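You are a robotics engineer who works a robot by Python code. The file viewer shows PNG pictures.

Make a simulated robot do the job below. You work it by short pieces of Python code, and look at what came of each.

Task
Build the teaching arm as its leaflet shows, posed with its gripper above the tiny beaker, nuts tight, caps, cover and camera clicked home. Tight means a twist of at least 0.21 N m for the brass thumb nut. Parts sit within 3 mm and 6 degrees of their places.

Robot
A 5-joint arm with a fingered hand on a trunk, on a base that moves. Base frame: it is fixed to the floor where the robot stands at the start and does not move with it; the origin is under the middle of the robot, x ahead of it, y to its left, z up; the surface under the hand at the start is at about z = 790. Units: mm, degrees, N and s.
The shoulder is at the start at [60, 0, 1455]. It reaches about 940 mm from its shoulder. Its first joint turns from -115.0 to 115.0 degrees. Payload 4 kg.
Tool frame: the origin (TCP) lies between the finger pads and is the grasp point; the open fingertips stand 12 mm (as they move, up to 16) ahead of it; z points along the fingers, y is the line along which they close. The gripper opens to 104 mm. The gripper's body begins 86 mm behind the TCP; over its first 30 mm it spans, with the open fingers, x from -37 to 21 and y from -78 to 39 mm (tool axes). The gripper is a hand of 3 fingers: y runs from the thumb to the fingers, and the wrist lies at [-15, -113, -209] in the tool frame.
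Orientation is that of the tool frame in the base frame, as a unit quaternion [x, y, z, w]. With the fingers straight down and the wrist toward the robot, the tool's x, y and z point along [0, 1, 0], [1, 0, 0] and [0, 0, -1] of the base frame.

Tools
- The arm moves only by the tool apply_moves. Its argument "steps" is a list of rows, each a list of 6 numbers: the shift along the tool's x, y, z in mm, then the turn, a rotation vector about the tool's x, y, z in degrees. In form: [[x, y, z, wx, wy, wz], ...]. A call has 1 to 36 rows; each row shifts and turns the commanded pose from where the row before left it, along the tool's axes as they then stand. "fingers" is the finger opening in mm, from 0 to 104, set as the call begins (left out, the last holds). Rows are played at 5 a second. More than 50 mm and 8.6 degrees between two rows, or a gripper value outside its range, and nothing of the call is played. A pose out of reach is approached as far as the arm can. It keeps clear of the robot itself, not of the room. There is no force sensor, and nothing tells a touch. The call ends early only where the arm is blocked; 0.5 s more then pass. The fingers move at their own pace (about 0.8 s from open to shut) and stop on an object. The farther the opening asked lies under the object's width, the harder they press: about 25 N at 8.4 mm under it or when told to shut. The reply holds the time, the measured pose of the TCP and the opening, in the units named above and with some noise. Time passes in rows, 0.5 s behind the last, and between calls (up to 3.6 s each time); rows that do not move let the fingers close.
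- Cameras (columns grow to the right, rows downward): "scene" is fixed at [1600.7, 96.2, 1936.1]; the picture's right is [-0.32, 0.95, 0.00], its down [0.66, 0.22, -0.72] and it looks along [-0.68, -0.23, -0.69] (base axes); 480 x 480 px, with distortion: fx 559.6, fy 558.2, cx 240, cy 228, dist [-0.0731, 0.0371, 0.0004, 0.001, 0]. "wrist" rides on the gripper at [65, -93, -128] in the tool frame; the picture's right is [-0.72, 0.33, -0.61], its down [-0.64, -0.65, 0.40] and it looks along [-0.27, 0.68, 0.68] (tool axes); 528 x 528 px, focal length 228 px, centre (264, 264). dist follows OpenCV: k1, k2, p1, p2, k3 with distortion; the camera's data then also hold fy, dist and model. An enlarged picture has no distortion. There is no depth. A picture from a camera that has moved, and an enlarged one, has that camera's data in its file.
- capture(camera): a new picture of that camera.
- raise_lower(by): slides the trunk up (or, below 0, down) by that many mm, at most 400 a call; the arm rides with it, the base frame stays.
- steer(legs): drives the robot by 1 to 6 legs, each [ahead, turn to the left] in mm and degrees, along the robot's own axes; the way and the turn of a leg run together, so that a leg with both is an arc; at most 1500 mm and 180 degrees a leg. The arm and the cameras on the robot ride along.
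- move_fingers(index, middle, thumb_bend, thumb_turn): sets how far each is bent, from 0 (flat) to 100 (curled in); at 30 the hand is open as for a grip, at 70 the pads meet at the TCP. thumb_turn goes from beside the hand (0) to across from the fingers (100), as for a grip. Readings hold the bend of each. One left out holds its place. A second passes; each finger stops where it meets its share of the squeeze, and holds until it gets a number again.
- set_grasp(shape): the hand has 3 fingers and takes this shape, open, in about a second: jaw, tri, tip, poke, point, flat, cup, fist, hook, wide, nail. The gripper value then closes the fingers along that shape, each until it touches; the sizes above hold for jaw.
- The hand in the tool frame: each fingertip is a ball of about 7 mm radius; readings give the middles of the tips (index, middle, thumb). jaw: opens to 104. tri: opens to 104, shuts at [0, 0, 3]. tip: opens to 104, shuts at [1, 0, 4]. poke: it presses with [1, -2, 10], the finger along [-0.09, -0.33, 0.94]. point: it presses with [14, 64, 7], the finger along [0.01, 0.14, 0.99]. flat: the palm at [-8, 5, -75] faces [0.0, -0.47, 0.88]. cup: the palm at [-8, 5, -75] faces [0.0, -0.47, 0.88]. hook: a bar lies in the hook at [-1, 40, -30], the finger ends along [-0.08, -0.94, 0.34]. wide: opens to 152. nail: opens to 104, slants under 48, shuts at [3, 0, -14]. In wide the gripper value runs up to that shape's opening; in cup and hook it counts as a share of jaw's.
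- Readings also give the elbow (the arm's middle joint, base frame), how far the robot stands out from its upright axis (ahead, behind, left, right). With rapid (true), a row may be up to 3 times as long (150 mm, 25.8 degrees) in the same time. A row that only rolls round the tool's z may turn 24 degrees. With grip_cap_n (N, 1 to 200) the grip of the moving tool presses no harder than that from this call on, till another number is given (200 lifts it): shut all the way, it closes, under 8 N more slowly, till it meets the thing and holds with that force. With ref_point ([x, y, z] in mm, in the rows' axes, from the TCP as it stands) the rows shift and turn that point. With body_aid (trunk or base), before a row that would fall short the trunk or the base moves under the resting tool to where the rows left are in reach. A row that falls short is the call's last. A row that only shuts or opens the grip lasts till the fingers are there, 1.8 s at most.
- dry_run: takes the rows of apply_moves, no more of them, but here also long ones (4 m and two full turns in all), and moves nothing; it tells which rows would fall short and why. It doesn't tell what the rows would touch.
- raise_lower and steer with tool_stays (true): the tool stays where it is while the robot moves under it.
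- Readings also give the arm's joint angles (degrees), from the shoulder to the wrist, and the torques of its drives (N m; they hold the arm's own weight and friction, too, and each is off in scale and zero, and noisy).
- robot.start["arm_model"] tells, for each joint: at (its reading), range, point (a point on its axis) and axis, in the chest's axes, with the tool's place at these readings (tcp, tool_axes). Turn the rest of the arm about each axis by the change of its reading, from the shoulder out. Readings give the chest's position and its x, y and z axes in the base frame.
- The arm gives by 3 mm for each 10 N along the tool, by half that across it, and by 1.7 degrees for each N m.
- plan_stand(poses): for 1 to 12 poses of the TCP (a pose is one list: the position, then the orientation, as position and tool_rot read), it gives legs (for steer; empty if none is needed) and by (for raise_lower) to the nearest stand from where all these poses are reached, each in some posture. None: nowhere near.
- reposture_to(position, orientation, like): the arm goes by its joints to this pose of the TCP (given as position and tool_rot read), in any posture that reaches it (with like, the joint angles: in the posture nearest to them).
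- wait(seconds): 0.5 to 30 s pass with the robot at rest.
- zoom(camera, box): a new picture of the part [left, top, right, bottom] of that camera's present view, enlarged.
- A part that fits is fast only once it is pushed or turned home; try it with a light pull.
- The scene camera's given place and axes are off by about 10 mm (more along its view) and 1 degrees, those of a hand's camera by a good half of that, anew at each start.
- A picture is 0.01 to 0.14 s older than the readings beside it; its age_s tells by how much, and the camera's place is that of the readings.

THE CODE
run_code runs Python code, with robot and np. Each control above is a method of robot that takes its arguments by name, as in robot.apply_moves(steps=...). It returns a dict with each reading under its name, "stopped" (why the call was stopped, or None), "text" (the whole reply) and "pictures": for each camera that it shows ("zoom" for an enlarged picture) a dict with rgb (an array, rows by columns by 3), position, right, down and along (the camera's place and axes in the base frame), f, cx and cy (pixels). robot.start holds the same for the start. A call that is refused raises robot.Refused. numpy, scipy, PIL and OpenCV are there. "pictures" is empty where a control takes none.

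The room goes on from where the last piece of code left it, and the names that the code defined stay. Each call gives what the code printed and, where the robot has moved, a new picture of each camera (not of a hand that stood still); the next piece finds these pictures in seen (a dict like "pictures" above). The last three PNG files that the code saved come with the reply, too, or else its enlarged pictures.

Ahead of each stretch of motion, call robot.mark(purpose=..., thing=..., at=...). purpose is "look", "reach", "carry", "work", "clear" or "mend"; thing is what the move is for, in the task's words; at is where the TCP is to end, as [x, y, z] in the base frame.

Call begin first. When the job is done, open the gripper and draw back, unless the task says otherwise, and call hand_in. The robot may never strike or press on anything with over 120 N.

Request:
begin()

```text
The code runs in /workdir/runs/start0.
clock: 0.0
position: [177.2, -249.6, 1019.1]
tool_rot: [0.982, 0.187, 0.004, -0.001]
finger_gap: 103.4
shape: jaw
bend: [30.0, 30.0, 30.0, 97.0]
fingertips: [[6.1, 58.4, 3.7], [-10.4, 59.5, 4.4], [0.8, -58.6, 1.1]]
joint angles: [68.0, 68.8, 0.0, 145.5, 0.0, -71.3, 0.6]
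joint torques: [0.04, -19.68, -0.5, 1.79, 0.03, -0.58, -0.01]
elbow: [185.5, -306.1, 1543.0]
trunk travel left (down, up): [-968.0, 22.0]
robot x, y, heading: [2.7, -0.1, -0.0]
stands out: [286.0, 286.0, 326.0, 388.0]
chest position: [0.7, 0.2, 1454.7]
chest axes: [[1.0, 0.0, 0.0], [0.0, 1.0, 0.0001], [0.0, -0.0001, 1.0]]
at 0 s; pictures: scene, wrist
```

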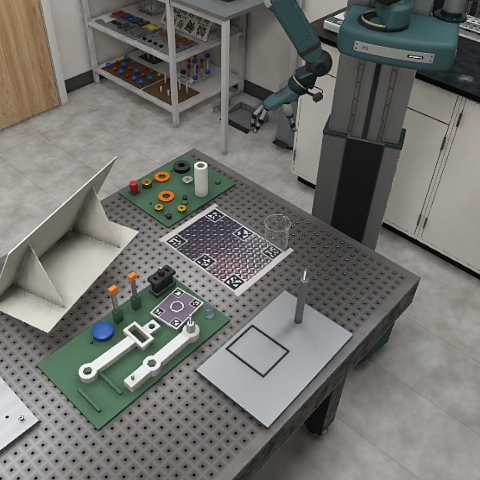

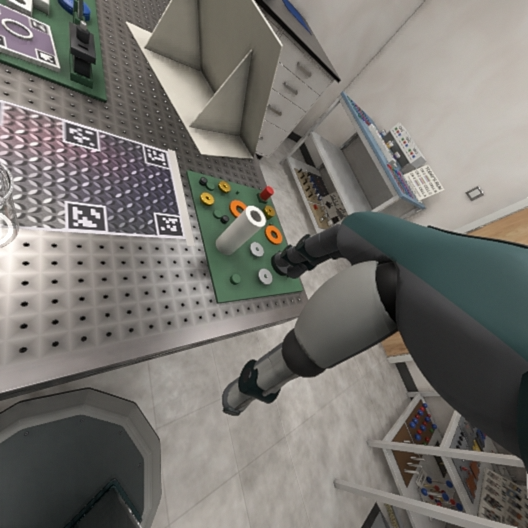

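```python
import json, os
from PIL import Image
print({k:v for k,v in robot.start.items() if k not in ('pictures',)})
for k,p in robot.start['pictures'].items():
    print(k,{a:b for a,b in p.items() if a!='rgb'})
def Z(cam,box,name=None):
    r=robot.zoom(camera=cam,box=box)
    p=r['pictures']['zoom']
    if name: Image.fromarray(p['rgb']).save(name)
    return p
z1=Z('scene',[110,130,250,270],'z1.png')
z2=Z('scene',[30,250,240,460],'z2.png')
z3=Z('scene',[180,230,380,430],'z3.png')
print({a:b for a,b in z1.items() if a!='rgb'}, z1['rgb'].shape)
```

```text
{'stopped': None, 'text': 'clock: 0.0\nposition: [177.2, -249.6, 1019.1]\ntool_rot: [0.982, 0.187, 0.004, -0.001]\nfinger_gap: 103.4\nshape: jaw\nbend: [30.0, 30.0, 30.0, 97.0]\nfingertips: [[6.1, 58.4, 3.7], [-10.4, 59.5, 4.4], [0.8, -58.6, 1.1]]\njoint angles: [68.0, 68.8, 0.0, 145.5, 0.0, -71.3, 0.6]\njoint torques: [0.04, -19.68, -0.5, 1.79, 0.03, -0.58, -0.01]\nelbow: [185.5, -306.1, 1543.0]\ntrunk travel left (down, up): [-968.0, 22.0]\nrobot x, y, heading: [2.7, -0.1, -0.0]\nstands out: [286.0, 286.0, 326.0, 388.0]\nchest position: [0.7, 0.2, 1454.7]\nchest axes: [[1.0, 0.0, 0.0], [0.0, 1.0, 0.0001], [0.0, -0.0001, 1.0]]', 'clock': 0.0, 'position': [177.2, -249.6, 1019.1], 'tool_rot': [0.982, 0.187, 0.004, -0.001], 'finger_gap': 103.4, 'shape': 'jaw', 'bend': [30.0, 30.0, 30.0, 97.0], 'fingertips': [[6.1, 58.4, 3.7], [-10.4, 59.5, 4.4], [0.8, -58.6, 1.1]], 'joint angles': [68.0, 68.8, 0.0, 145.5, 0.0, -71.3, 0.6], 'joint torques': [0.04, -19.68, -0.5, 1.79, 0.03, -0.58, -0.01], 'elbow': [185.5, -306.1, 1543.0], 'trunk travel left (down, up)': [-968.0, 22.0], 'robot x, y, heading': [2.7, -0.1, -0.0], 'stands out': [286.0, 286.0, 326.0, 388.0], 'chest position': [0.7, 0.2, 1454.7], 'chest axes': [[1.0, 0.0, 0.0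], [0.0, 1.0, 0.0001], [0.0, -0.0001, 1.0]], 'arm_model': {'at': [67.99, 68.8, 0.0, 145.49, 0.0, -71.29, 0.63], 'range': [[-112.0, 112.0], [-18.0, 155.0], [0.0, 0.0], [2.0, 147.0], [0.0, 0.0], [-115.0, 115.0], [-172.0, 172.0]], 'point': [[60.0, 0.1, -99.9], [60.0, 0.1, 0.1], [95.6, -87.9, 36.9], [183.6, -305.8, 88.0], [171.2, -275.1, -26.8], [120.3, -149.2, -226.1], [136.1, -188.2, -282.0]], 'axis': [[0.0, -0.0001, -1.0], [0.9271, 0.3748, 0.0], [0.0, 0.0, 0.0], [0.9271, 0.3748, 0.0], [0.0, 0.0, 0.0], [0.9271, 0.3748, 0.0], [0.2255, -0.5579, -0.7987]], 'slides': [False, False, False, False, False, False, False], 'tcp': [177.3, -248.7, -435.2], 'tool_axes': [[0.9304, 0.3666, 0.0066], [0.3666, -0.9304, -0.0001], [0.0061, 0.0025, -1.0]]}}
scene {'position': array([1600.7,   96.2, 1936.1]), 'right': array([-0.3186,  0.9479,  0.    ]), 'down': array([ 0.6555,  0.2203, -0.7224]), 'along': array([-0.6847, -0.2301, -0.6915]), 'f': 559.6, 'cx': 240.0, 'cy': 228.0, 'fy': 558.2, 'dist': array([-0.0731,  0.0371,  0.0004,  0.001 ,  0.    ]), 'model': 'radial', 'age_s': 0.033}
wrist {'position': array([ 202.6, -139.1, 1147.7]), 'right': array([-0.5526, -0.5701,  0.6081]), 'down': array([-0.8335,  0.3734, -0.4072]), 'along': array([ 0.0051, -0.7319, -0.6815]), 'f': 227.8, 'cx': 264.0, 'cy': 264.0, 'age_s': 0.03}
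{'position': array([1600.7,   96.2, 1936.1]), 'right': array([-0.3186,  0.9479,  0.    ]), 'down': array([ 0.6555,  0.2203, -0.7224]), 'along': array([-0.6847, -0.2301, -0.6915]), 'f': 1902.9, 'cx': 445.5, 'cy': 336.2, 'age_s': 0.033} (480, 480, 3)
at 0 s; pictures: z1.png, z2.png, z3.png
```

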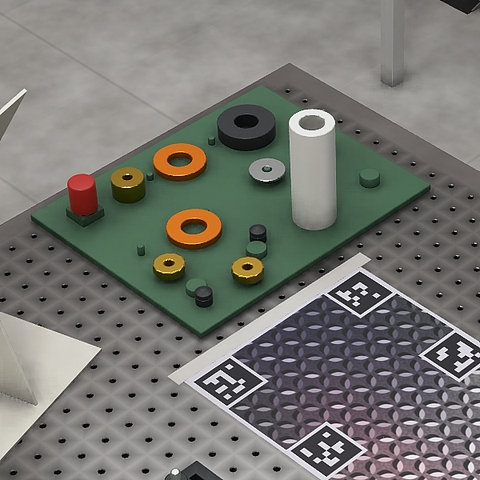

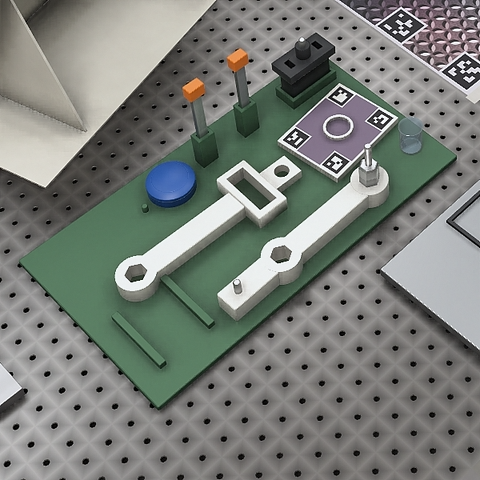

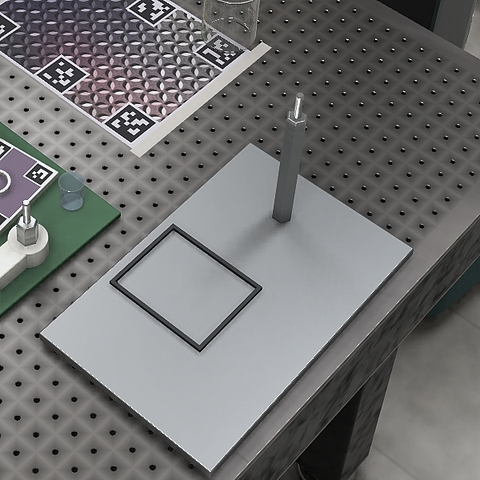

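```python
import cv2
from scipy.spatial.transform import Rotation as Rot
np.set_printoptions(precision=1,suppress=True,linewidth=150)
def ray(p,u,v):
    if 'dist' in p and p.get('dist') is not None:
        K=np.array([[p['f'],0,p['cx']],[0,p.get('fy',p['f']),p['cy']],[0,0,1]])
        x,y=cv2.undistortPoints(np.array([[[u,v]]],float),K,np.array(p['dist']))[0,0]
    else:
        x,y=(u-p['cx'])/p['f'],(v-p['cy'])/p['f']
    d=x*np.array(p['right'])+y*np.array(p['down'])+np.array(p['along'])
    return np.array(p['position'],float),d/np.linalg.norm(d)
def bp(p,u,v,z):
    o,d=ray(p,u,v); return o+d*(z-o[2])/d[2]
def proj(p,X):
    d=np.array(X,float)-np.array(p['position'])
    x,y,z=d@p['right'],d@p['down'],d@p['along']
    x/=z;y/=z
    if p.get('dist') is not None:
        k1,k2,p1,p2,k3=p['dist'];r2=x*x+y*y;s=1+k1*r2+k2*r2*r2
        x,y=x*s+2*p1*x*y+p2*(r2+2*x*x),y*s+p1*(r2+2*y*y)+2*p2*x*y
    return np.array([p['cx']+p['f']*x,p['cy']+p.get('fy',p['f'])*y])
def tri(obs):
    A=np.zeros((3,3));b=np.zeros(3);R=[]
    for p,u,v in obs:
        o,d=ray(p,u,v);M=np.eye(3)-np.outer(d,d);A+=M;b+=M@o;R.append((o,M))
    X=np.linalg.solve(A,b)
    return X,[round(float(np.linalg.norm(M@(X-o))),2) for o,M in R]
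S0=robot.start['pictures']['scene'];W0=robot.start['pictures']['wrist']
for n,(u,v) in dict(tablecorner1=(195,149),tablecorner2=(420,277),tableedge=(245,478),tableedge2=(100,203),standA=(139,232),standB=(48,332),standC=(0,310),post=(299,322),plate1=(285,291),plate2=(353,334),plate3=(267,427),plate4=(196,371),tr1=(186,154),tr2=(236,184),tr3=(169,227),tr4=(118,192),T1=(230,320),T2=(99,430),T3=(37,366),beaker=(277,246),tiny=(209,317)).items():
    print(n,bp(S0,u,v,790))
print('standtop',tri([(S0,117,157),(W0,277,42)]))
print('standA',tri([(S0,139,232),(W0,198,153)]))
print('tube',tri([(S0,201,165),(W0,255,216)]))
z4=Z('scene',[0,140,200,340],'z4.png')
z5=Z('wrist',[110,0,330,220],'z5.png')
z6=Z('wrist',[170,160,320,310],'z6.png')
```

```text
tablecorner1 [ 137.5 -561.   790. ]
tablecorner2 [493.1 242.4 790. ]
tableedge [1162.1  -40.7  790. ]
tableedge2 [ 497.9 -736.   790. ]
standA [ 576.9 -562.   790. ]
standB [ 976.6 -620.7  790. ]
standC [ 957.7 -778.7  790. ]
post [744.5 -34.5 790. ]
plate1 [657.5 -94.9 790. ]
plate2 [738. 102. 790.]
plate3 [1041.1  -30.2  790. ]
plate4 [ 959.7 -228.2  790. ]
tr1 [ 174.6 -579.5  790. ]
tr2 [ 274.7 -363.1  790. ]
tr3 [ 529.  -486.6  790. ]
tr4 [ 432.  -707.2  790. ]
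T1 [ 793.9 -201.7  790. ]
T2 [1165.8 -373.   790. ]
T3 [1071.  -591.7  790. ]
beaker [ 503.  -160.8  790. ]
tiny [ 802.1 -255.4  790. ]
standtop (array([ 540.2, -615.9, 1035. ]), [7.89, 7.89])
standA (array([ 543.5, -584.3,  753.8]), [1.41, 1.41])
tube (array([ 295.4, -478.8,  866.5]), [11.61, 11.61])
at 0 s; pictures: z4.png, z5.png, z6.png
```

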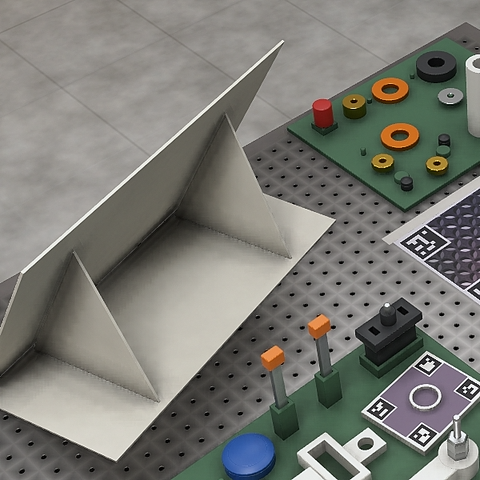

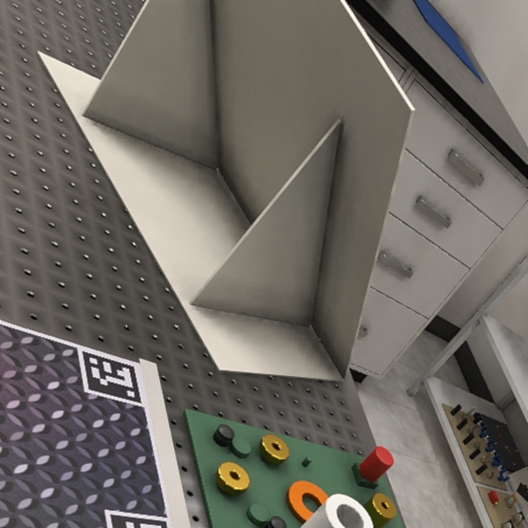

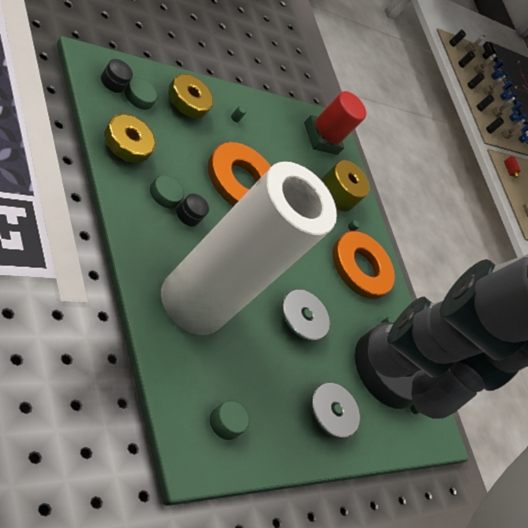

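```python
import time
def mosaic(cam,box,n,m=None):
    # undistorted mosaic from n x m zooms
    m=m or n
    l,t,r,b=box; w=(r-l)/n; h=(b-t)/m
    ps=[]
    for j in range(m):
        for i in range(n):
            ps.append(Z(cam,[l+i*w,t+j*h,l+(i+1)*w,t+(j+1)*h]))
    return ps
t=time.time()
a=Z('scene',[240,0,480,240],'z1.png')
b=Z('scene',[40,0,280,240],'z2.png')
c=Z('scene',[240,240,480,480],'z3.png')
print(time.time()-t)
for n,(u,v) in dict(cab1=(297,180),cab2=(385,230),cab3=(478,280),leg=(224,153),leg2=(177,125),basefront=(370,360),tleg=(315,432),wall=(30,120),wall2=(90,90)).items():
    print(n,bp(S0,u,v,0))
for n,(u,v) in dict(dr1=(258,152),dr2=(280,140),sh=(310,235)).items():
    print(n,bp(W0,u,v,0))
```

```text
3.3394415378570557
cab1 [-779.4 -372.7   -0. ]
cab2 [-533.9  144.4   -0. ]
cab3 [-336.6  602.     0. ]
leg [-887.6 -838.5    0. ]
leg2 [-1072.8 -1216.3     0. ]
basefront [248.4 194.9   0. ]
tleg [618.8  54.5   0. ]
wall [ -836.2 -2136.      0. ]
wall2 [-1286.5 -1956.7     0. ]
dr1 [ 1193.7 -2217.2     0. ]
dr2 [ 1358.2 -2822.2     0. ]
sh [  201.7 -2164.6     0. ]
at 0 s; pictures: z1.png, z2.png, z3.png
```

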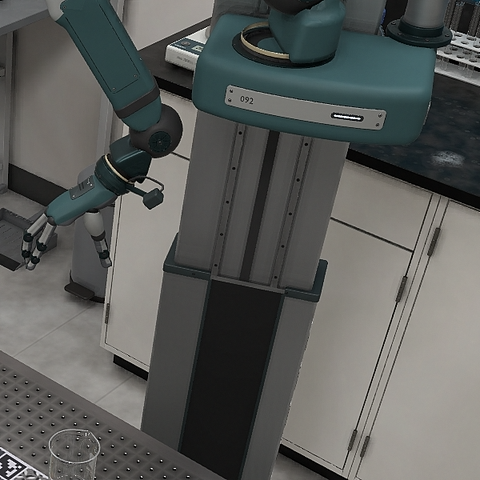

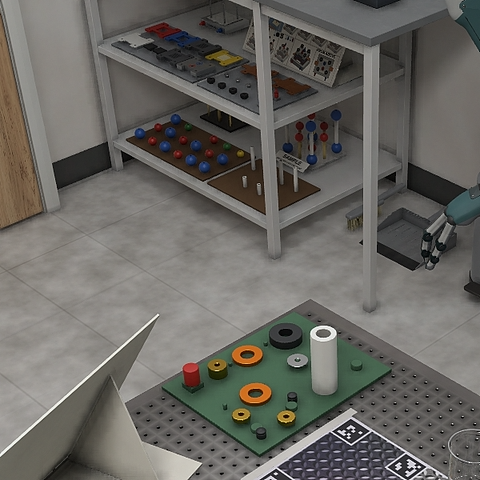

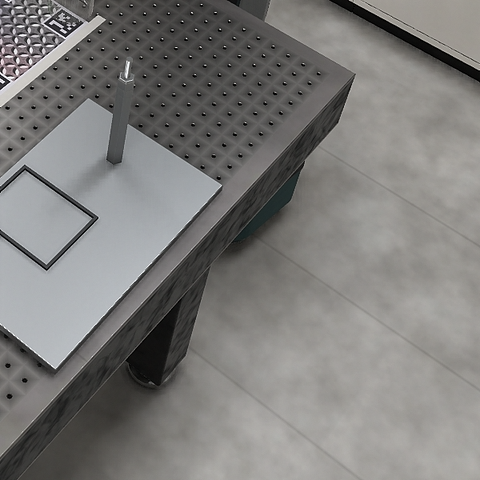

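```python
from scipy.optimize import least_squares
AM=robot.start['arm_model']
JI=[0,1,3,5,6]
q_at=np.array(AM['at'])[JI]; JP=np.array(AM['point'])[JI]; JA=np.array(AM['axis'])[JI]; JA/=np.linalg.norm(JA,axis=1)[:,None]
JR=np.array(AM['range'])[JI]
R_at=Rot.from_matrix(np.array(AM['tool_axes']).T).as_matrix(); p_at=np.array(AM['tcp'])
def fk_chest(q,full=False):
    R=np.eye(3);t=np.zeros(3);pts=[]
    for i in range(5):
        pts.append(R@JP[i]+t)
        Ri=Rot.from_rotvec(JA[i]*np.radians(q[i]-q_at[i])).as_matrix()
        t=t+R@(JP[i]-Ri@JP[i]);R=R@Ri
    if full: return R@p_at+t,R@R_at,pts
    return R@p_at+t,R@R_at
def Rz(a): return Rot.from_euler('z',a,degrees=True).as_matrix()
def fk(q,ch):
    p,R=fk_chest(q); return ch[0]+ch[1]@p, ch[1]@R
def chest_of(r): return np.array(r['chest position'],float),Rot.from_matrix(np.array(r['chest axes']).T).as_matrix()
def q_of(r): return np.array(r['joint angles'])[JI]
def pose_of(r): return np.array(r['position'],float),Rot.from_quat(r['tool_rot']).as_matrix()
p,R=pose_of(robot.start)
CAM_t=R.T@(W0['position']-p); CAM_R=R.T@np.array([W0['right'],W0['down'],W0['along']]).T
np.set_printoptions(precision=3)
print(CAM_t,CAM_R.T)
print('roll axis in tool',R_at.T@JA[4],R_at.T@(JP[3]-p_at))
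print(fk(q_of(robot.start),chest_of(robot.start)))
np.set_printoptions(precision=1)
# rough correspondences
for n,(s,w) in dict(tr2=((236,184),(218,302)),tr3=((169,227),(188,171)),standA=((139,232),(200,153)),standB=((48,332),(126,21)),T=((167,273),(106,101))).items():
    print(n,bp(S0,*s,790),bp(W0,*w,790),tri([(S0,*s),(W0,*w)]))
print('bottom corner',bp(W0,253,158,790))
```

```text
[  65.291  -93.491 -128.023] [[-0.718  0.327 -0.614]
 [-0.641 -0.653  0.402]
 [-0.27   0.683  0.679]]
roll axis in tool [0.    0.602 0.799] [ -15.176 -113.489 -209.194]
(array([ 177.917, -248.427, 1019.5  ]), array([[ 0.93 ,  0.367,  0.006],
       [ 0.367, -0.93 ,  0.002],
       [ 0.006, -0.   , -1.   ]]))
tr2 [ 274.7 -363.1  790. ] [ 193.4 -366.5  790. ] (array([ 193.3, -397.7,  725.4]), [8.43, 8.43])
tr3 [ 529.  -486.6  790. ] [ 466.5 -484.8  790. ] (array([ 491.3, -511. ,  754.6]), [5.98, 5.98])
standA [ 576.9 -562.   790. ] [ 512.5 -551.4  790. ] (array([ 542.1, -586.6,  754.5]), [3.86, 3.86])
standB [ 976.6 -620.7  790. ] [ 916.8 -595.2  790. ] (array([ 966.2, -630.4,  767.2]), [3.96, 3.96])
T [ 698.7 -417.7  790. ] [ 636.5 -405.1  790. ] (array([ 675. , -430.1,  758.8]), [1.49, 1.49])
bottom corner [ 490.5 -741.5  790. ]
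at 0 s; pictures: none, as the robot has not moved
```

```python
LC=np.array([[495,-745,785],[900,-790,785],[918,-650,1040],[513,-605,1040]],float)
ln=np.cross(LC[1]-LC[0],LC[3]-LC[0]);ln/=np.linalg.norm(ln);print(ln)
def cam_at(p,R):
    Rc=R@CAM_R
    return dict(position=p+R@CAM_t,right=Rc[:,0],down=Rc[:,1],along=Rc[:,2],f=227.8,cx=264.,cy=264.)
handpoly=np.array([[268,250],[345,205],[528,245],[528,528],[440,440],[385,350],[300,385],[225,425],[215,385],[285,320]],np.float32)
def score(x,th,d):
    ch=(np.array([-d*np.cos(np.radians(th)),-d*np.sin(np.radians(th)),1454.7]),Rz(th))
    p,R=fk(x,ch);c=cam_at(p,R)
    pts=[LC[0]+a*(LC[1]-LC[0])+b*(LC[3]-LC[0]) for a in (0,.5,1) for b in (0,.5,1)]
    pen=0;res=[]
    for X in pts:
        if (X-c['position'])@c['along']<20: return 1e3
        uv=proj(c,X);pen+=np.sum(np.maximum(0,25-uv))+np.sum(np.maximum(0,uv-503))
        pen+=max(0,cv2.pointPolygonTest(handpoly,(float(uv[0]),float(uv[1])),True)+12)
        e1=(LC[1]-LC[0])/407;e2=(LC[3]-LC[0])/291
        J=np.array([proj(c,X+e1)-uv,proj(c,X+e2)-uv]);res.append(np.linalg.svd(J)[1][1])
    pen+=max(0,120-(p-LC[0])@ln)+max(0,930-p[2])+max(0,100-(c['position']-LC[0])@ln)
    return -min(res)+pen*0.02
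from scipy.optimize import differential_evolution
for th,d in [(75,400),(75,600),(78,800),(80,1000)]:
    b=[(-110,110),(-15,150),(8,145),(-112,112),(-170,170)]
    o=differential_evolution(score,b,args=(th,d),maxiter=50,popsize=10,seed=1,tol=1e-3,polish=False)
    ch=(np.array([-d*np.cos(np.radians(th)),-d*np.sin(np.radians(th)),1454.7]),Rz(th))
    p,R=fk(o.x,ch);c=cam_at(p,R)
    print(th,d,round(o.fun,3),o.x,p,c['position'],[proj(c,X) for X in LC])
```

```text
[-0.1 -0.9  0.5]
75 400 -0.196 [107.5  75.6  20.7  85.5 145.4] [ 527.6 -711.2 1265.6] [ 531.7 -779.1 1422.9] [array([205.7, 247.4]), array([ 72.1, 359.5]), array([ 68.3, 503.1]), array([268.8, 307. ])]
75 600 -0.196 [ 92.   62.6  45.4  73.7 150.7] [ 529.3 -722.4 1267.8] [ 545.3 -788.1 1425.4] [array([212.3, 250.8]), array([ 58.7, 339.9]), array([ 27.7, 489.1]), array([266.6, 319.2])]
78 800 -0.181 [  72.4   85.3   16.4   66.9 -152.4] [ 611.5 -678.  1184. ] [ 554.4 -740.7 1333. ] [array([211.5, 173.3]), array([137.9, 329. ]), array([185.6, 442.9]), array([312.1, 210.2])]
80 1000 -0.211 [  61.    88.6   17.1   35.1 -152.7] [ 659.1 -673.9 1199.5] [ 559.3 -768.4 1302. ] [array([274.8,  27.8]), array([144.5, 198.6]), array([175.3, 313.1]), array([384.7, 143.7])]
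at 0 s; pictures: none, as the robot has not moved
```

```python
for th,d,rl in [(0,0,170),(0,0,60),(75,400,60),(75,600,60),(75,600,110),(78,800,60)]:
    b=[(-110,110),(-15,150),(8,145),(-112,112),(-rl,rl)]
    o=differential_evolution(score,b,args=(th,d),maxiter=90,popsize=10,seed=2,tol=1e-3,polish=False)
    ch=(np.array([-d*np.cos(np.radians(th)),-d*np.sin(np.radians(th)),1454.7]),Rz(th))
    p,R=fk(o.x,ch);c=cam_at(p,R)
    print(th,d,round(o.fun,3),o.x,p,c['position'],[proj(c,X) for X in LC])
```

```text
0 0 -0.157 [ 61.   71.4  11.9 100.7 128.1] [ 414.9 -601.9 1369.3] [ 407.6 -675.5 1524. ] [array([137. , 258.7]), array([ 30.5, 384.1]), array([ 28.8, 502.9]), array([179.7, 308.6])]
0 0 -0.124 [64.1 61.4 28.8 41.1 59.6] [ 462.4 -742.9 1461.8] [ 455.  -656.4 1609.7] [array([259.8, 423.5]), array([133.1, 403.9]), array([ 34.2, 461.7]), array([240.4, 501.6])]
75 400 -0.132 [110.   78.9  13.5  50.9  14.2] [ 590.7 -775.2 1298.6] [ 561.2 -678.  1436.6] [array([149.3, 433.4]), array([141.9, 266.3]), array([ 65.2, 194.5]), array([ 25.5, 502.4])]
75 600 -0.179 [102.9  74.9  11.5  62.3  30.7] [ 574.8 -864.6 1354.2] [ 554.4 -791.7 1508. ] [array([157.8, 423.1]), array([132. , 274.5]), array([ 25.6, 231. ]), array([ 25.3, 502.6])]
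75 600 -0.178 [102.9  72.6  15.3  61.1  33.1] [ 574.  -863.8 1357.5] [ 555.5 -793.7 1512.8] [array([165.6, 421. ]), array([133.3, 276.3]), array([ 25.7, 238.1]), array([ 40.7, 502.2])]
78 800 -0.202 [93.5 75.8 15.2 64.6 42.4] [ 603.2 -898.2 1311.4] [ 592.9 -847.  1474.7] [array([170.3, 408. ]), array([145.5, 257.5]), array([ 25.1, 216.4]), array([ 27.7, 497.4])]
at 0 s; pictures: none, as the robot has not moved
```

```python
rs=[robot.capture(camera='wrist') for i in range(6)]
print(rs[0]['text'])
print(np.array([r['position'] for r in rs if 'position' in r]))
def rows_from(poses):
    rows=[]
    for (p0,R0),(p1,R1) in zip(poses[:-1],poses[1:]):
        rows.append([float(v) for v in np.r_[R0.T@(p1-p0),np.degrees(Rot.from_matrix(R0.T@R1).as_rotvec())]])
    return rows
def ease(n,a=0.25,e0=True,e1=True):
    t=(np.arange(n)+.5)/n;v=np.ones(n)
    if e0: v=np.minimum(v,0.15+t/a)
    if e1: v=np.minimum(v,0.15+(1-t)/a)
    s=np.r_[0,np.cumsum(v)];return s/s[-1]
def sample(fn,vmax=45,wmax=8,nmin=2,e0=True,e1=True):
    for n in range(nmin,200):
        ps=[fn(s) for s in ease(n,0.25,e0,e1)];rows=np.array(rows_from(ps))
        if np.linalg.norm(rows[:,:3],axis=1).max()<=vmax and np.linalg.norm(rows[:,3:],axis=1).max()<=wmax: return ps
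ch=chest_of(robot.start);q0=q_of(robot.start)
qL=np.array([61,72,14,99,128.])
ps=sample(lambda s:fk(q0+(qL-q0)*s,ch))
print(len(ps))
for p,R in ps[::2]:
    c=cam_at(p,R);print(p,c['position'],np.round(c['along'],2))
print([proj(c,X) for X in LC])
print(robot.dry_run(steps=rows_from(ps))['text'])
```

```text
taken
[]
22
[ 177.9 -248.4 1019.5] [ 203.6 -137.8 1147.9] [ 0.  -0.7 -0.7]
[ 190.9 -268.6 1002.7] [ 218.8 -165.9 1137.1] [-0.  -0.7 -0.7]
[ 220.1 -314.9  976.6] [ 251.6 -229.9 1122.1] [-0.1 -0.6 -0.8]
[ 263.  -383.4  962. ] [ 297.  -324.9 1119.5] [-0.1 -0.5 -0.9]
[ 306.  -451.9  972.3] [ 339.8 -420.5 1137.4] [-0.1 -0.4 -0.9]
[ 346.3 -514.6 1005.9] [ 377.  -509.6 1174.5] [-0.2 -0.2 -1. ]
[ 380.6 -566.2 1060. ] [ 405.8 -585.5 1228.5] [-0.2 -0.1 -1. ]
[ 406.  -602.  1130.3] [ 423.7 -642.5 1295.9] [-0.2  0.1 -1. ]
[ 420.1 -618.6 1211.9] [ 428.9 -676.4 1373. ] [-0.2  0.2 -1. ]
[ 421.6 -615.3 1291.1] [ 421.8 -685.  1447.8] [-0.1  0.3 -0.9]
[ 417.1 -604.9 1338. ] [ 412.2 -679.9 1492.1] [-0.1  0.3 -0.9]
[array([134.9, 256.9]), array([ 16.5, 387. ]), array([  7.2, 521.1]), array([179.3, 311.5])]
every row is in reach
fingertips at the last pose, as now bent (base frame): [[368.0, -598.0, 1314.0], [371.0, -581.0, 1313.0], [464.0, -612.0, 1380.0]]
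at 0 s; pictures: scene, wrist
```

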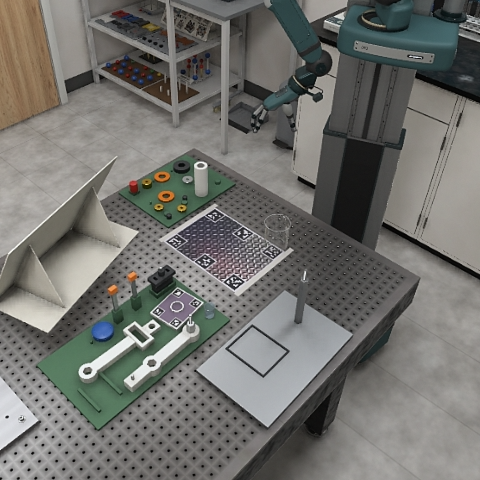

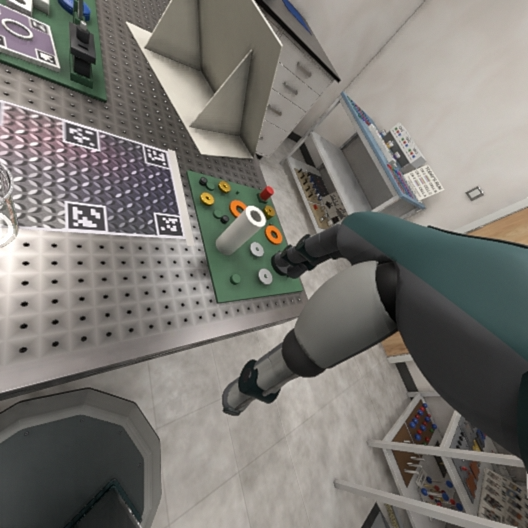

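```python
import pickle
PICS={}
def hires(cam='wrist',box=None,n=3,m=None,name=None):
    N=528 if cam=='wrist' else 480
    box=box or [0,0,N,N];l,t,r,b=box;w=(r-l)/n;m=m or int(round((b-t)/w))
    tiles=[Z(cam,[l+i*w,t+j*w,l+(i+1)*w,t+(j+1)*w]) for j in range(m) for i in range(n)]
    t0=tiles[0];f=t0['f'];H,W=t0['rgb'].shape[:2]
    out=np.zeros((H*m,W*n,3),np.uint8)
    for tl in tiles:
        s=f/tl['f'];M=np.array([[s,0,t0['cx']-s*tl['cx']],[0,s,t0['cy']-s*tl['cy']]])
        im=cv2.warpAffine(tl['rgb'],M,(W*n,H*m),flags=cv2.INTER_LINEAR,borderMode=cv2.BORDER_REPLICATE)
        mk=cv2.warpAffine(np.ones((H,W),np.uint8),M,(W*n,H*m),flags=cv2.INTER_NEAREST)
        out[mk>0]=im[mk>0]
    P=dict(rgb=out,f=f,cx=t0['cx'],cy=t0['cy'])
    P['position']=np.mean([tl['position'] for tl in tiles],0)
    Rc=Rot.from_matrix([np.array([tl['right'],tl['down'],tl['along']]).T for tl in tiles]).mean().as_matrix()
    P['right'],P['down'],P['along']=Rc.T
    P['sd']=np.std([tl['position'] for tl in tiles],0)
    if name: PICS[name]=P; pickle.dump(P,open(name+'.pkl','wb'))
    return P
def save(im,name='v.png',scale=1):
    if isinstance(im,dict): im=im['rgb']
    if scale!=1: im=cv2.resize(im,None,fx=scale,fy=scale,interpolation=cv2.INTER_CUBIC if scale>1 else cv2.INTER_AREA)
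    Image.fromarray(im).save(name)
H0=hires('wrist',n=3,name='w0')
print(H0['sd'],H0['f'],H0['cx'],H0['cy'])
LAST=robot.start
def play(poses,**kw):
    global LAST
    rows=rows_from(poses)
    for i in range(0,len(rows),36):
        r=robot.apply_moves(steps=rows[i:i+36],**kw);LAST=r
        if r['stopped']: print('STOPPED',r['stopped']);break
    return r
def brief(r=None):
    r=r or LAST
    print('t',r['clock'],'p',r['position'],'gap',r['finger_gap'],'q',q_of(r),'stop',r['stopped'])
robot.mark(purpose='look',thing='leaflet',at=[float(v) for v in ps[-1][0]])
r=play(ps[:10]);print(r['text']);print(ps[9][0])
H1=hires('wrist',n=3,name='w1');save(H1)
```

```text
[0. 0. 0.] 683.4 792.0 792.0
clock: 2.3
position: [326.1, -483.7, 986.0]
tool_rot: [0.947, -0.197, 0.179, -0.178]
finger_gap: 103.4
shape: jaw
bend: [30.0, 30.0, 30.0, 97.0]
fingertips: [[6.1, 58.4, 3.7], [-10.4, 59.5, 4.4], [0.8, -58.6, 1.1]]
joint angles: [65.1, 70.1, 0.0, 91.3, 0.0, -1.0, 53.4]
joint torques: [0.22, -29.69, -0.58, -2.63, -0.06, -0.37, -0.03]
elbow: [196.9, -300.3, 1532.9]
joints allow a turn about the tool's z of: [0.0, 0.0]
trunk travel left (down, up): [-968.0, 22.0]
robot x, y, heading: [2.7, -0.1, -0.0]
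stands out: [374.0, 286.0, 326.0, 559.0]
chest position: [0.7, -0.0, 1454.7]
chest axes: [[1.0, 0.0, 0.0], [0.0, 1.0, 0.0002], [0.0, -0.0002, 1.0]]
[ 326.7 -484.4  986.4]
at 2 s; pictures: scene, wrist, v.png
```

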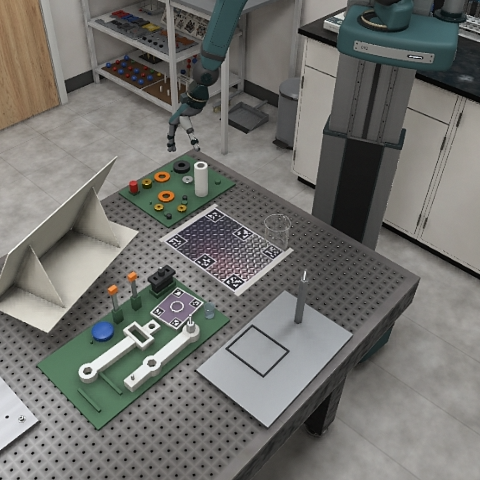

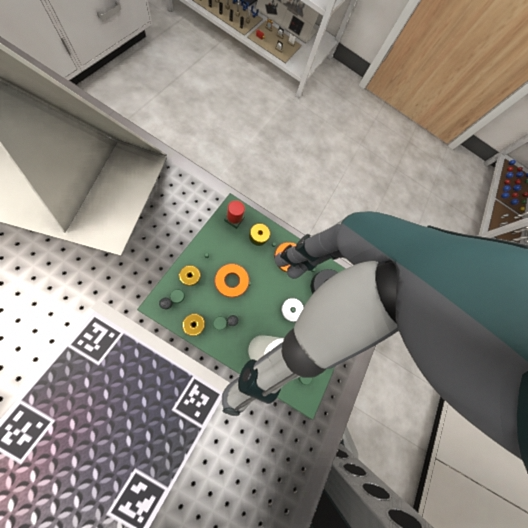

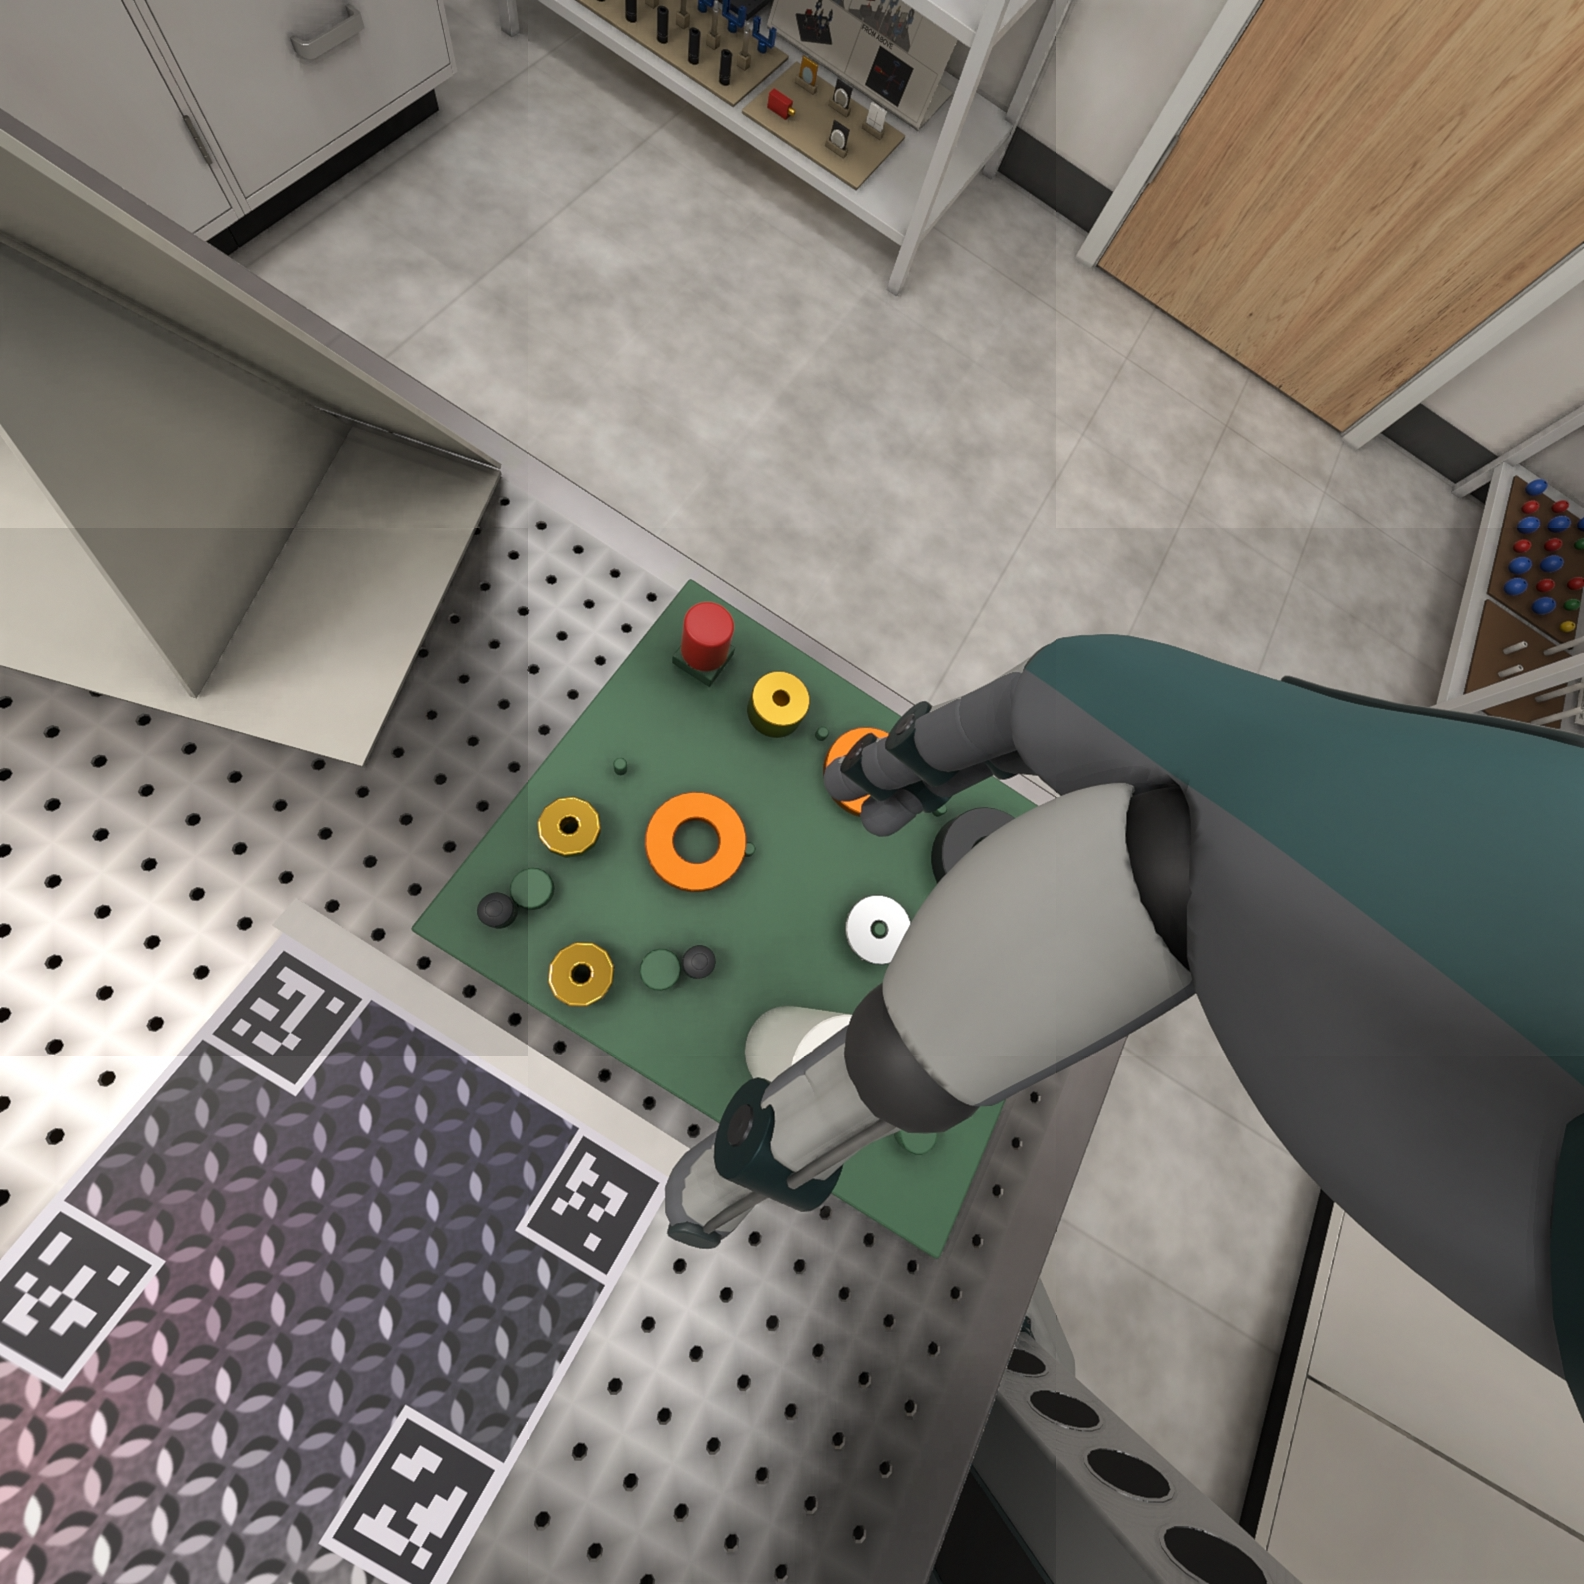

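```python
print(tri([(H1,500,467),(W0,253,158)]),tri([(H1,362,765),(W0,201,153.5)]),tri([(H1,937,1258),(W0,218,302)]))
T1=hires('wrist',box=[130,180,306,356],n=2,name='w1t')
qL=np.array([61,72,14,101,128.]);q1=q0+(np.array([61,72,14,99,128.])-q0)*ease(len(ps)-1)[9]
ps2=sample(lambda s:fk(q1+(qL-q1)*s,ch))
r=play(ps2);print(r['text']);print(ps2[-1][0])
H2=hires('wrist',n=3,name='w2');save(H2)
```

```text
(array([ 491.8, -741.4,  789.8]), [1.22, 1.22]) (array([ 510.3, -550.7,  792.3]), [1.12, 1.12]) (array([ 194.1, -359.7,  800.3]), [0.45, 0.45])
clock: 5.6
position: [411.3, -593.5, 1347.0]
tool_rot: [-0.611, 0.739, -0.184, 0.217]
finger_gap: 103.4
shape: jaw
bend: [30.0, 30.0, 30.0, 97.0]
fingertips: [[6.1, 58.4, 3.7], [-10.4, 59.5, 4.4], [0.8, -58.6, 1.1]]
joint angles: [60.9, 69.1, 0.0, 19.9, 0.0, 97.9, 128.1]
joint torques: [-0.13, -33.27, -0.38, -5.99, -0.02, 0.19, -0.04]
elbow: [220.9, -288.5, 1538.2]
joints allow a turn about the tool's z of: [0.0, 0.0]
trunk travel left (down, up): [-968.0, 22.0]
robot x, y, heading: [2.7, -0.1, -0.0]
stands out: [472.0, 286.0, 326.0, 696.0]
chest position: [0.6, 0.3, 1454.7]
chest axes: [[1.0, 0.0, 0.0001], [0.0, 1.0, 0.0], [-0.0001, 0.0, 1.0]]
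[ 411.4 -594.4 1348.4]
at 6 s; pictures: scene, wrist, v.png
```

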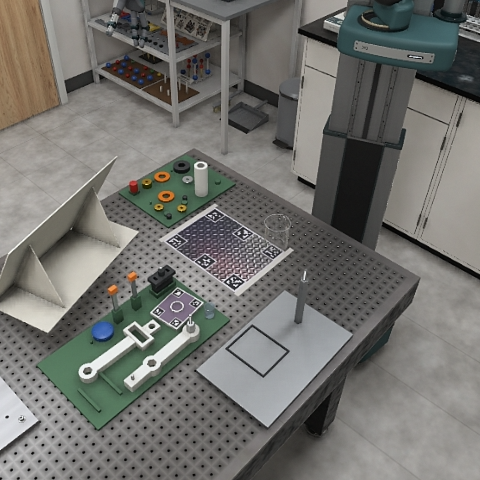

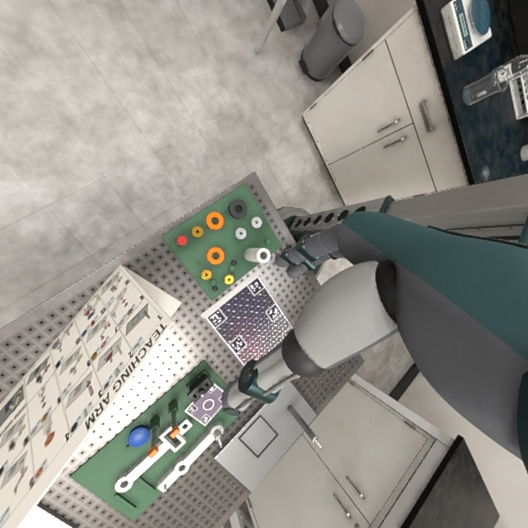

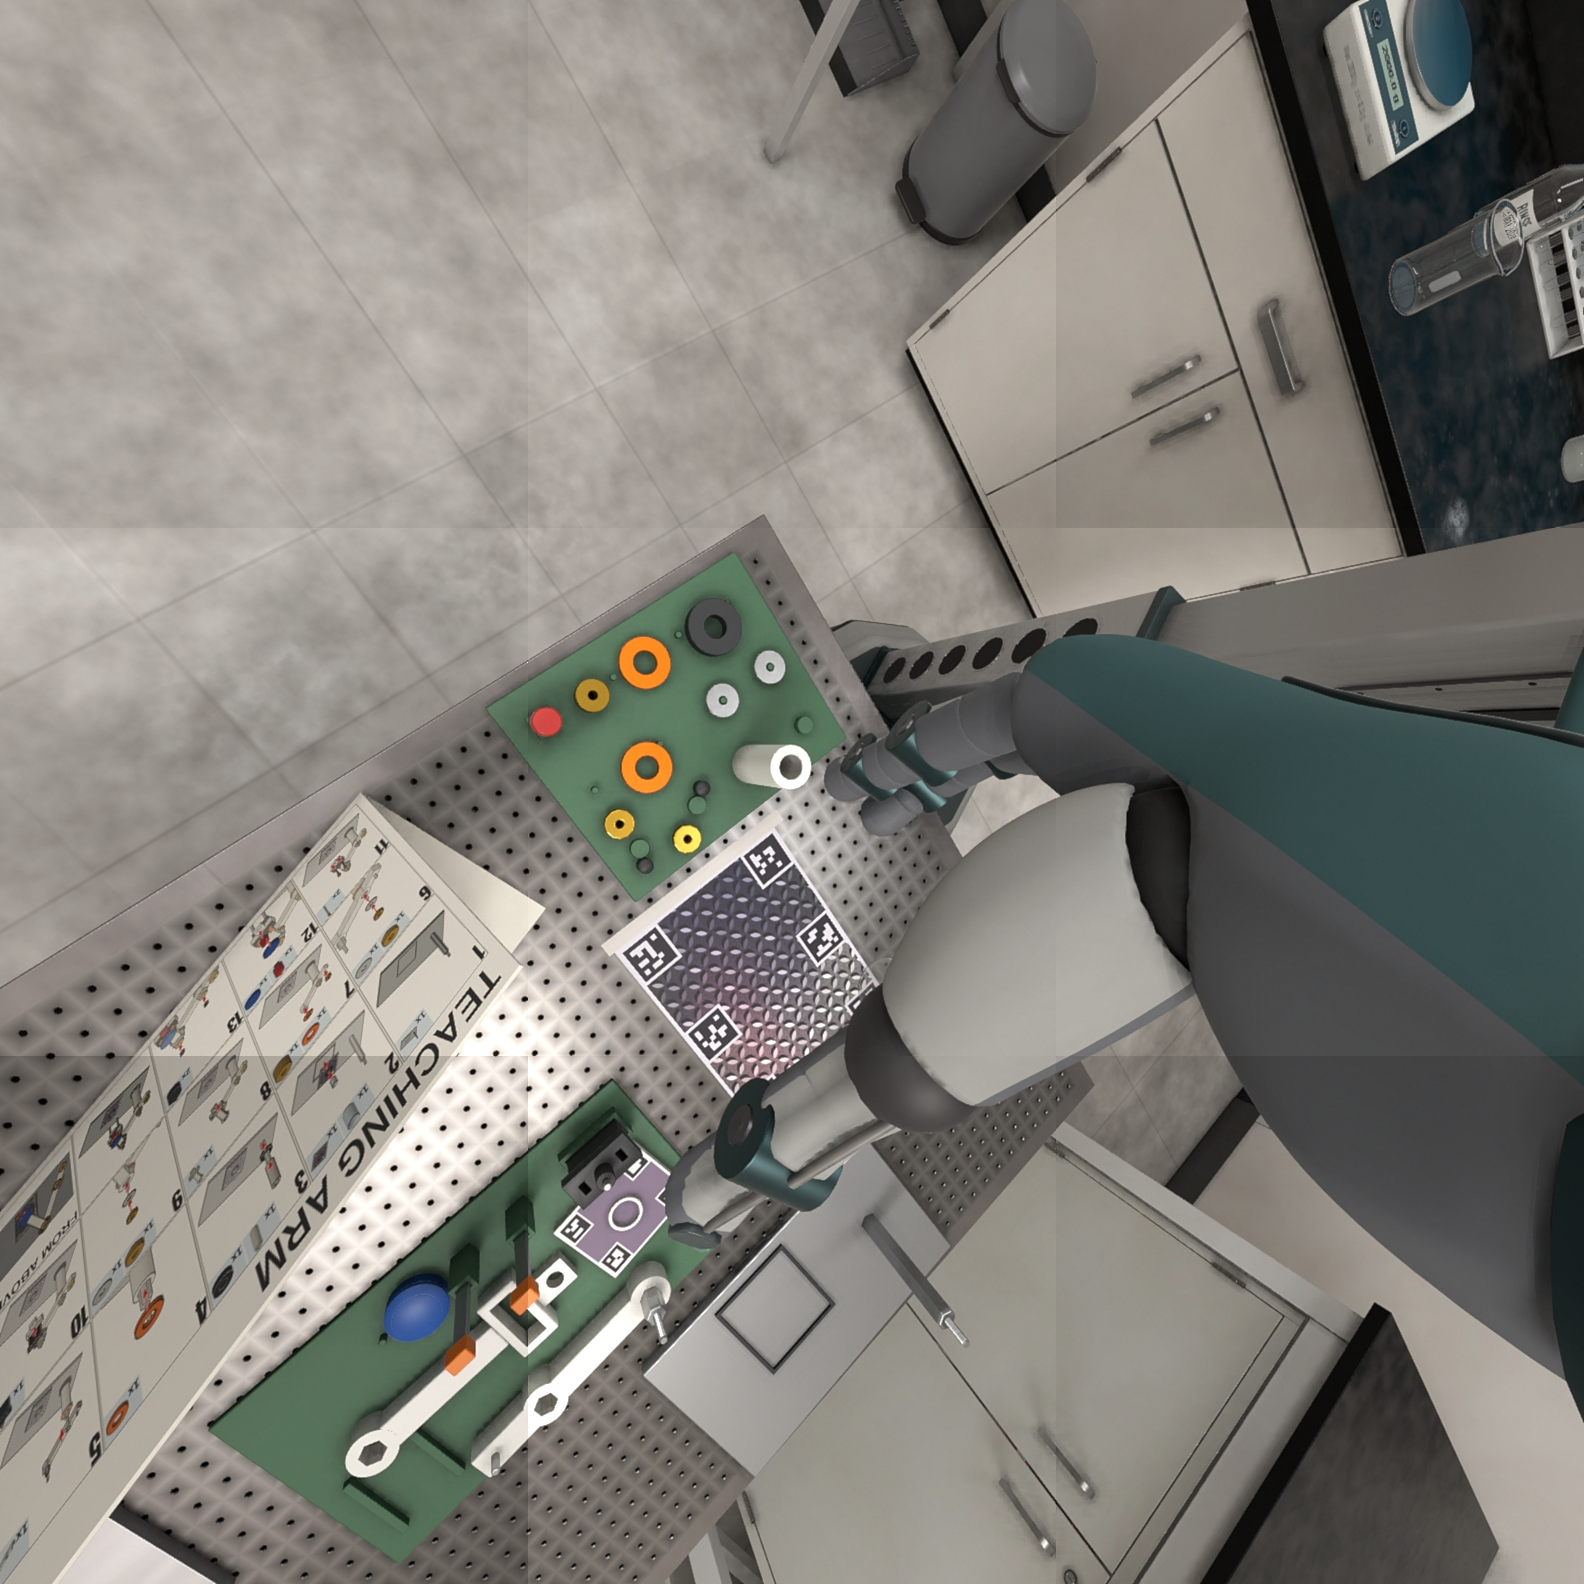

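```python
L2=hires('wrist',box=[0,264,176,528],n=2,name='w2L')
print(tri([(H2,522,966),(W0,277,42)]),tri([(H2,362,793),(H1,500,467)]))
A=tri([(H2,522,966),(W0,277,42)])[0];B=tri([(H2,362,793),(H1,500,467)])[0]
e1=bp(H2,0,1197,B[2])-bp(H2,362,793,B[2]);e1/=np.linalg.norm(e1)
e2=B-A;Hh=np.linalg.norm(e2);e2/=Hh;print(e1,e2,e1@e2,Hh)
def rect(P,O,e1,e2,w,h,s):
    src=np.float32([[0,0],[w*s,0],[w*s,h*s],[0,h*s]])
    dst=np.float32([proj(P,O+e1*a/s+e2*b/s) for a,b in src])
    return cv2.warpPerspective(P['rgb'],cv2.getPerspectiveTransform(src,dst),(int(w*s),int(h*s)),flags=cv2.INTER_CUBIC|cv2.WARP_INVERSE_MAP)
save(rect(L2,A-e1*10-e2*10,e1,e2,480,Hh+20,3.6))
```

```text
(array([ 516.3, -585.2, 1049.4]), [2.58, 2.58]) (array([ 496.5, -734. ,  796.8]), [6.35, 6.35])
[ 1.  -0.1 -0. ] [-0.1 -0.5 -0.9] -0.002419378727178415 293.7983789663118
at 6 s; pictures: v.png
```

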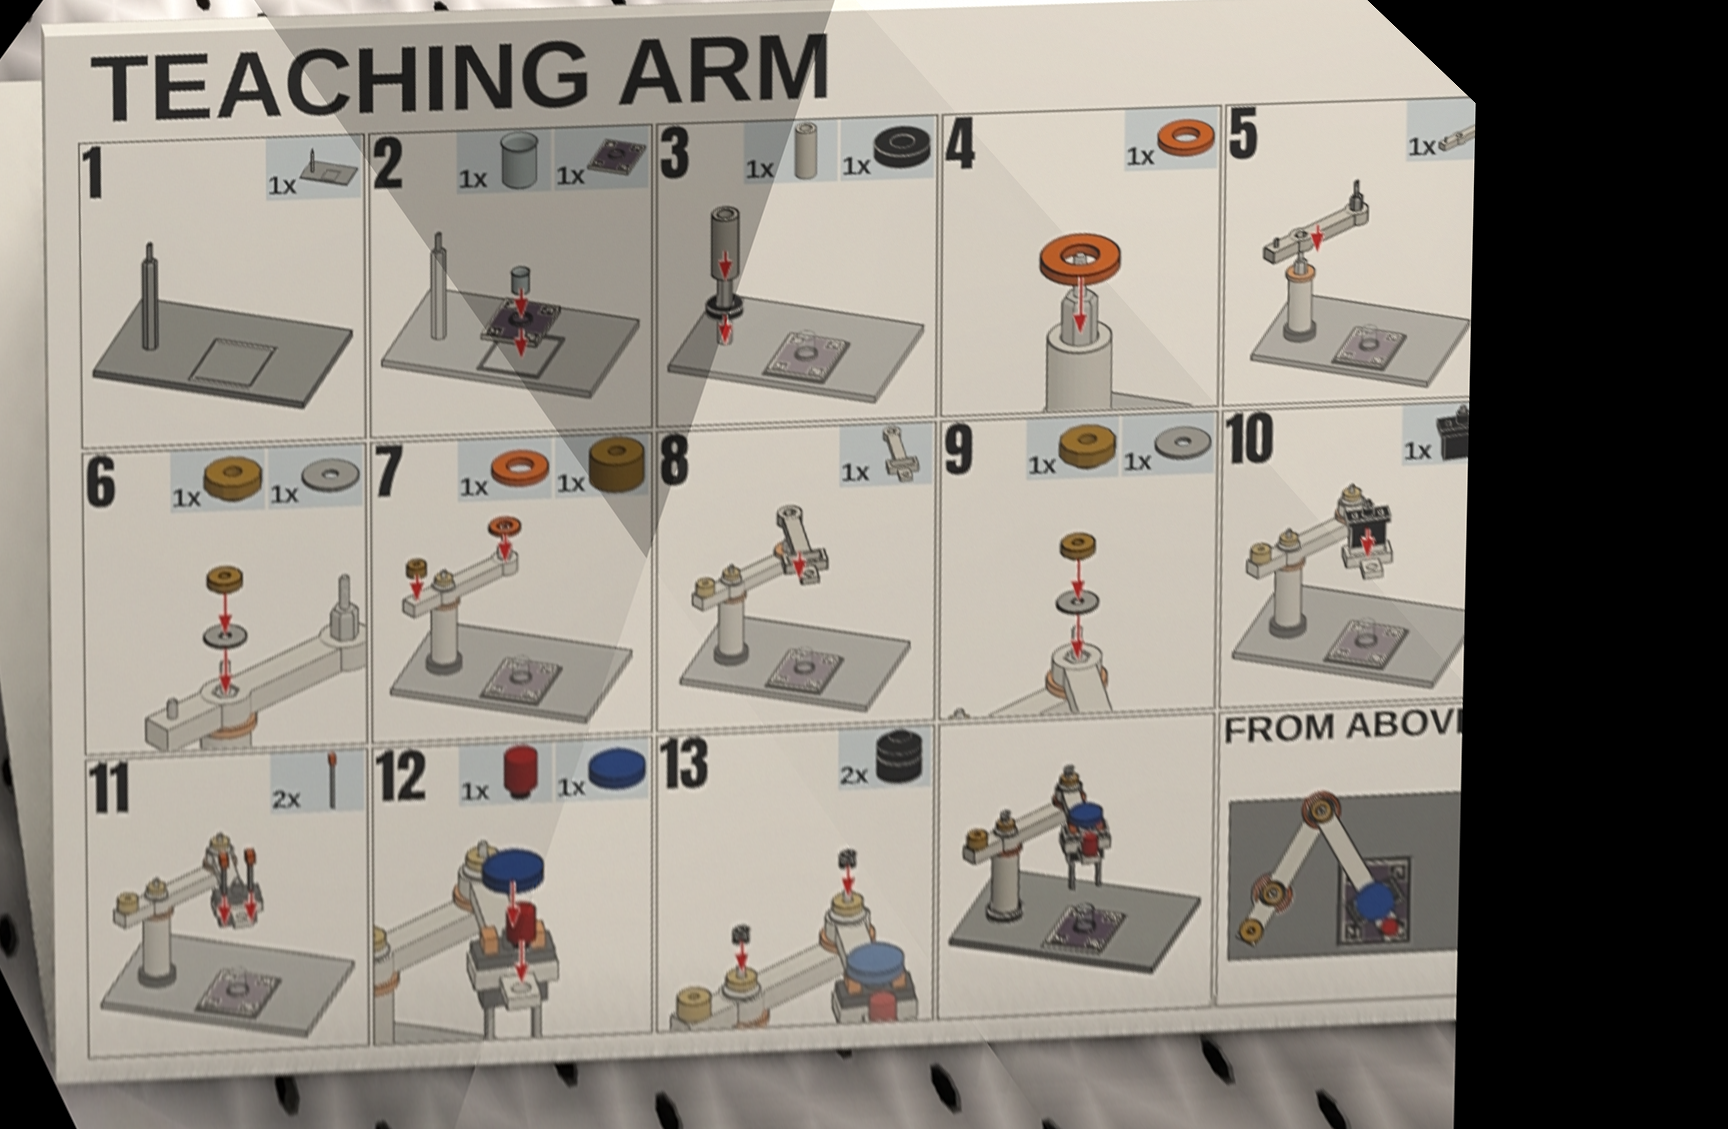

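```python
def zavg(cam,box,k=4):
    ps=[Z(cam,box) for i in range(k)];P=dict(ps[0]);P['rgb']=np.mean([p['rgb'] for p in ps],0).round().astype(np.uint8);return P
O=A-e1*10-e2*10
def panel(x0,y0,x1,y1,s=9):
    O2=O+e1*x0/3.6+e2*y0/3.6;w=(x1-x0)/3.6;h=(y1-y0)/3.6
    uv=np.array([proj(H2,O2+e1*a+e2*b)/3 for a in(0,w) for b in (0,h)])
    c=(uv.min(0)+uv.max(0))/2;r=max(44,(uv.max(0)-uv.min(0)).max()/2)
    c=np.clip(c,r,528-r)
    P=zavg('wrist',[c[0]-r,c[1]-r,c[0]+r,c[1]+r])
    return rect(P,O2,e1,e2,w,h,s)
a=np.hstack([panel(370,110,660,440),panel(655,110,945,440)]);save(a,'p1.png')
a=np.hstack([panel(935,700,1225,1030),panel(1205,700,1495,1030)]);save(a,'p2.png')
a=np.hstack([panel(1205,390,1495,720),panel(370,730,660,1060)]);save(a,'p3.png')
```

```text
at 6 s; pictures: p1.png, p2.png, p3.png
```

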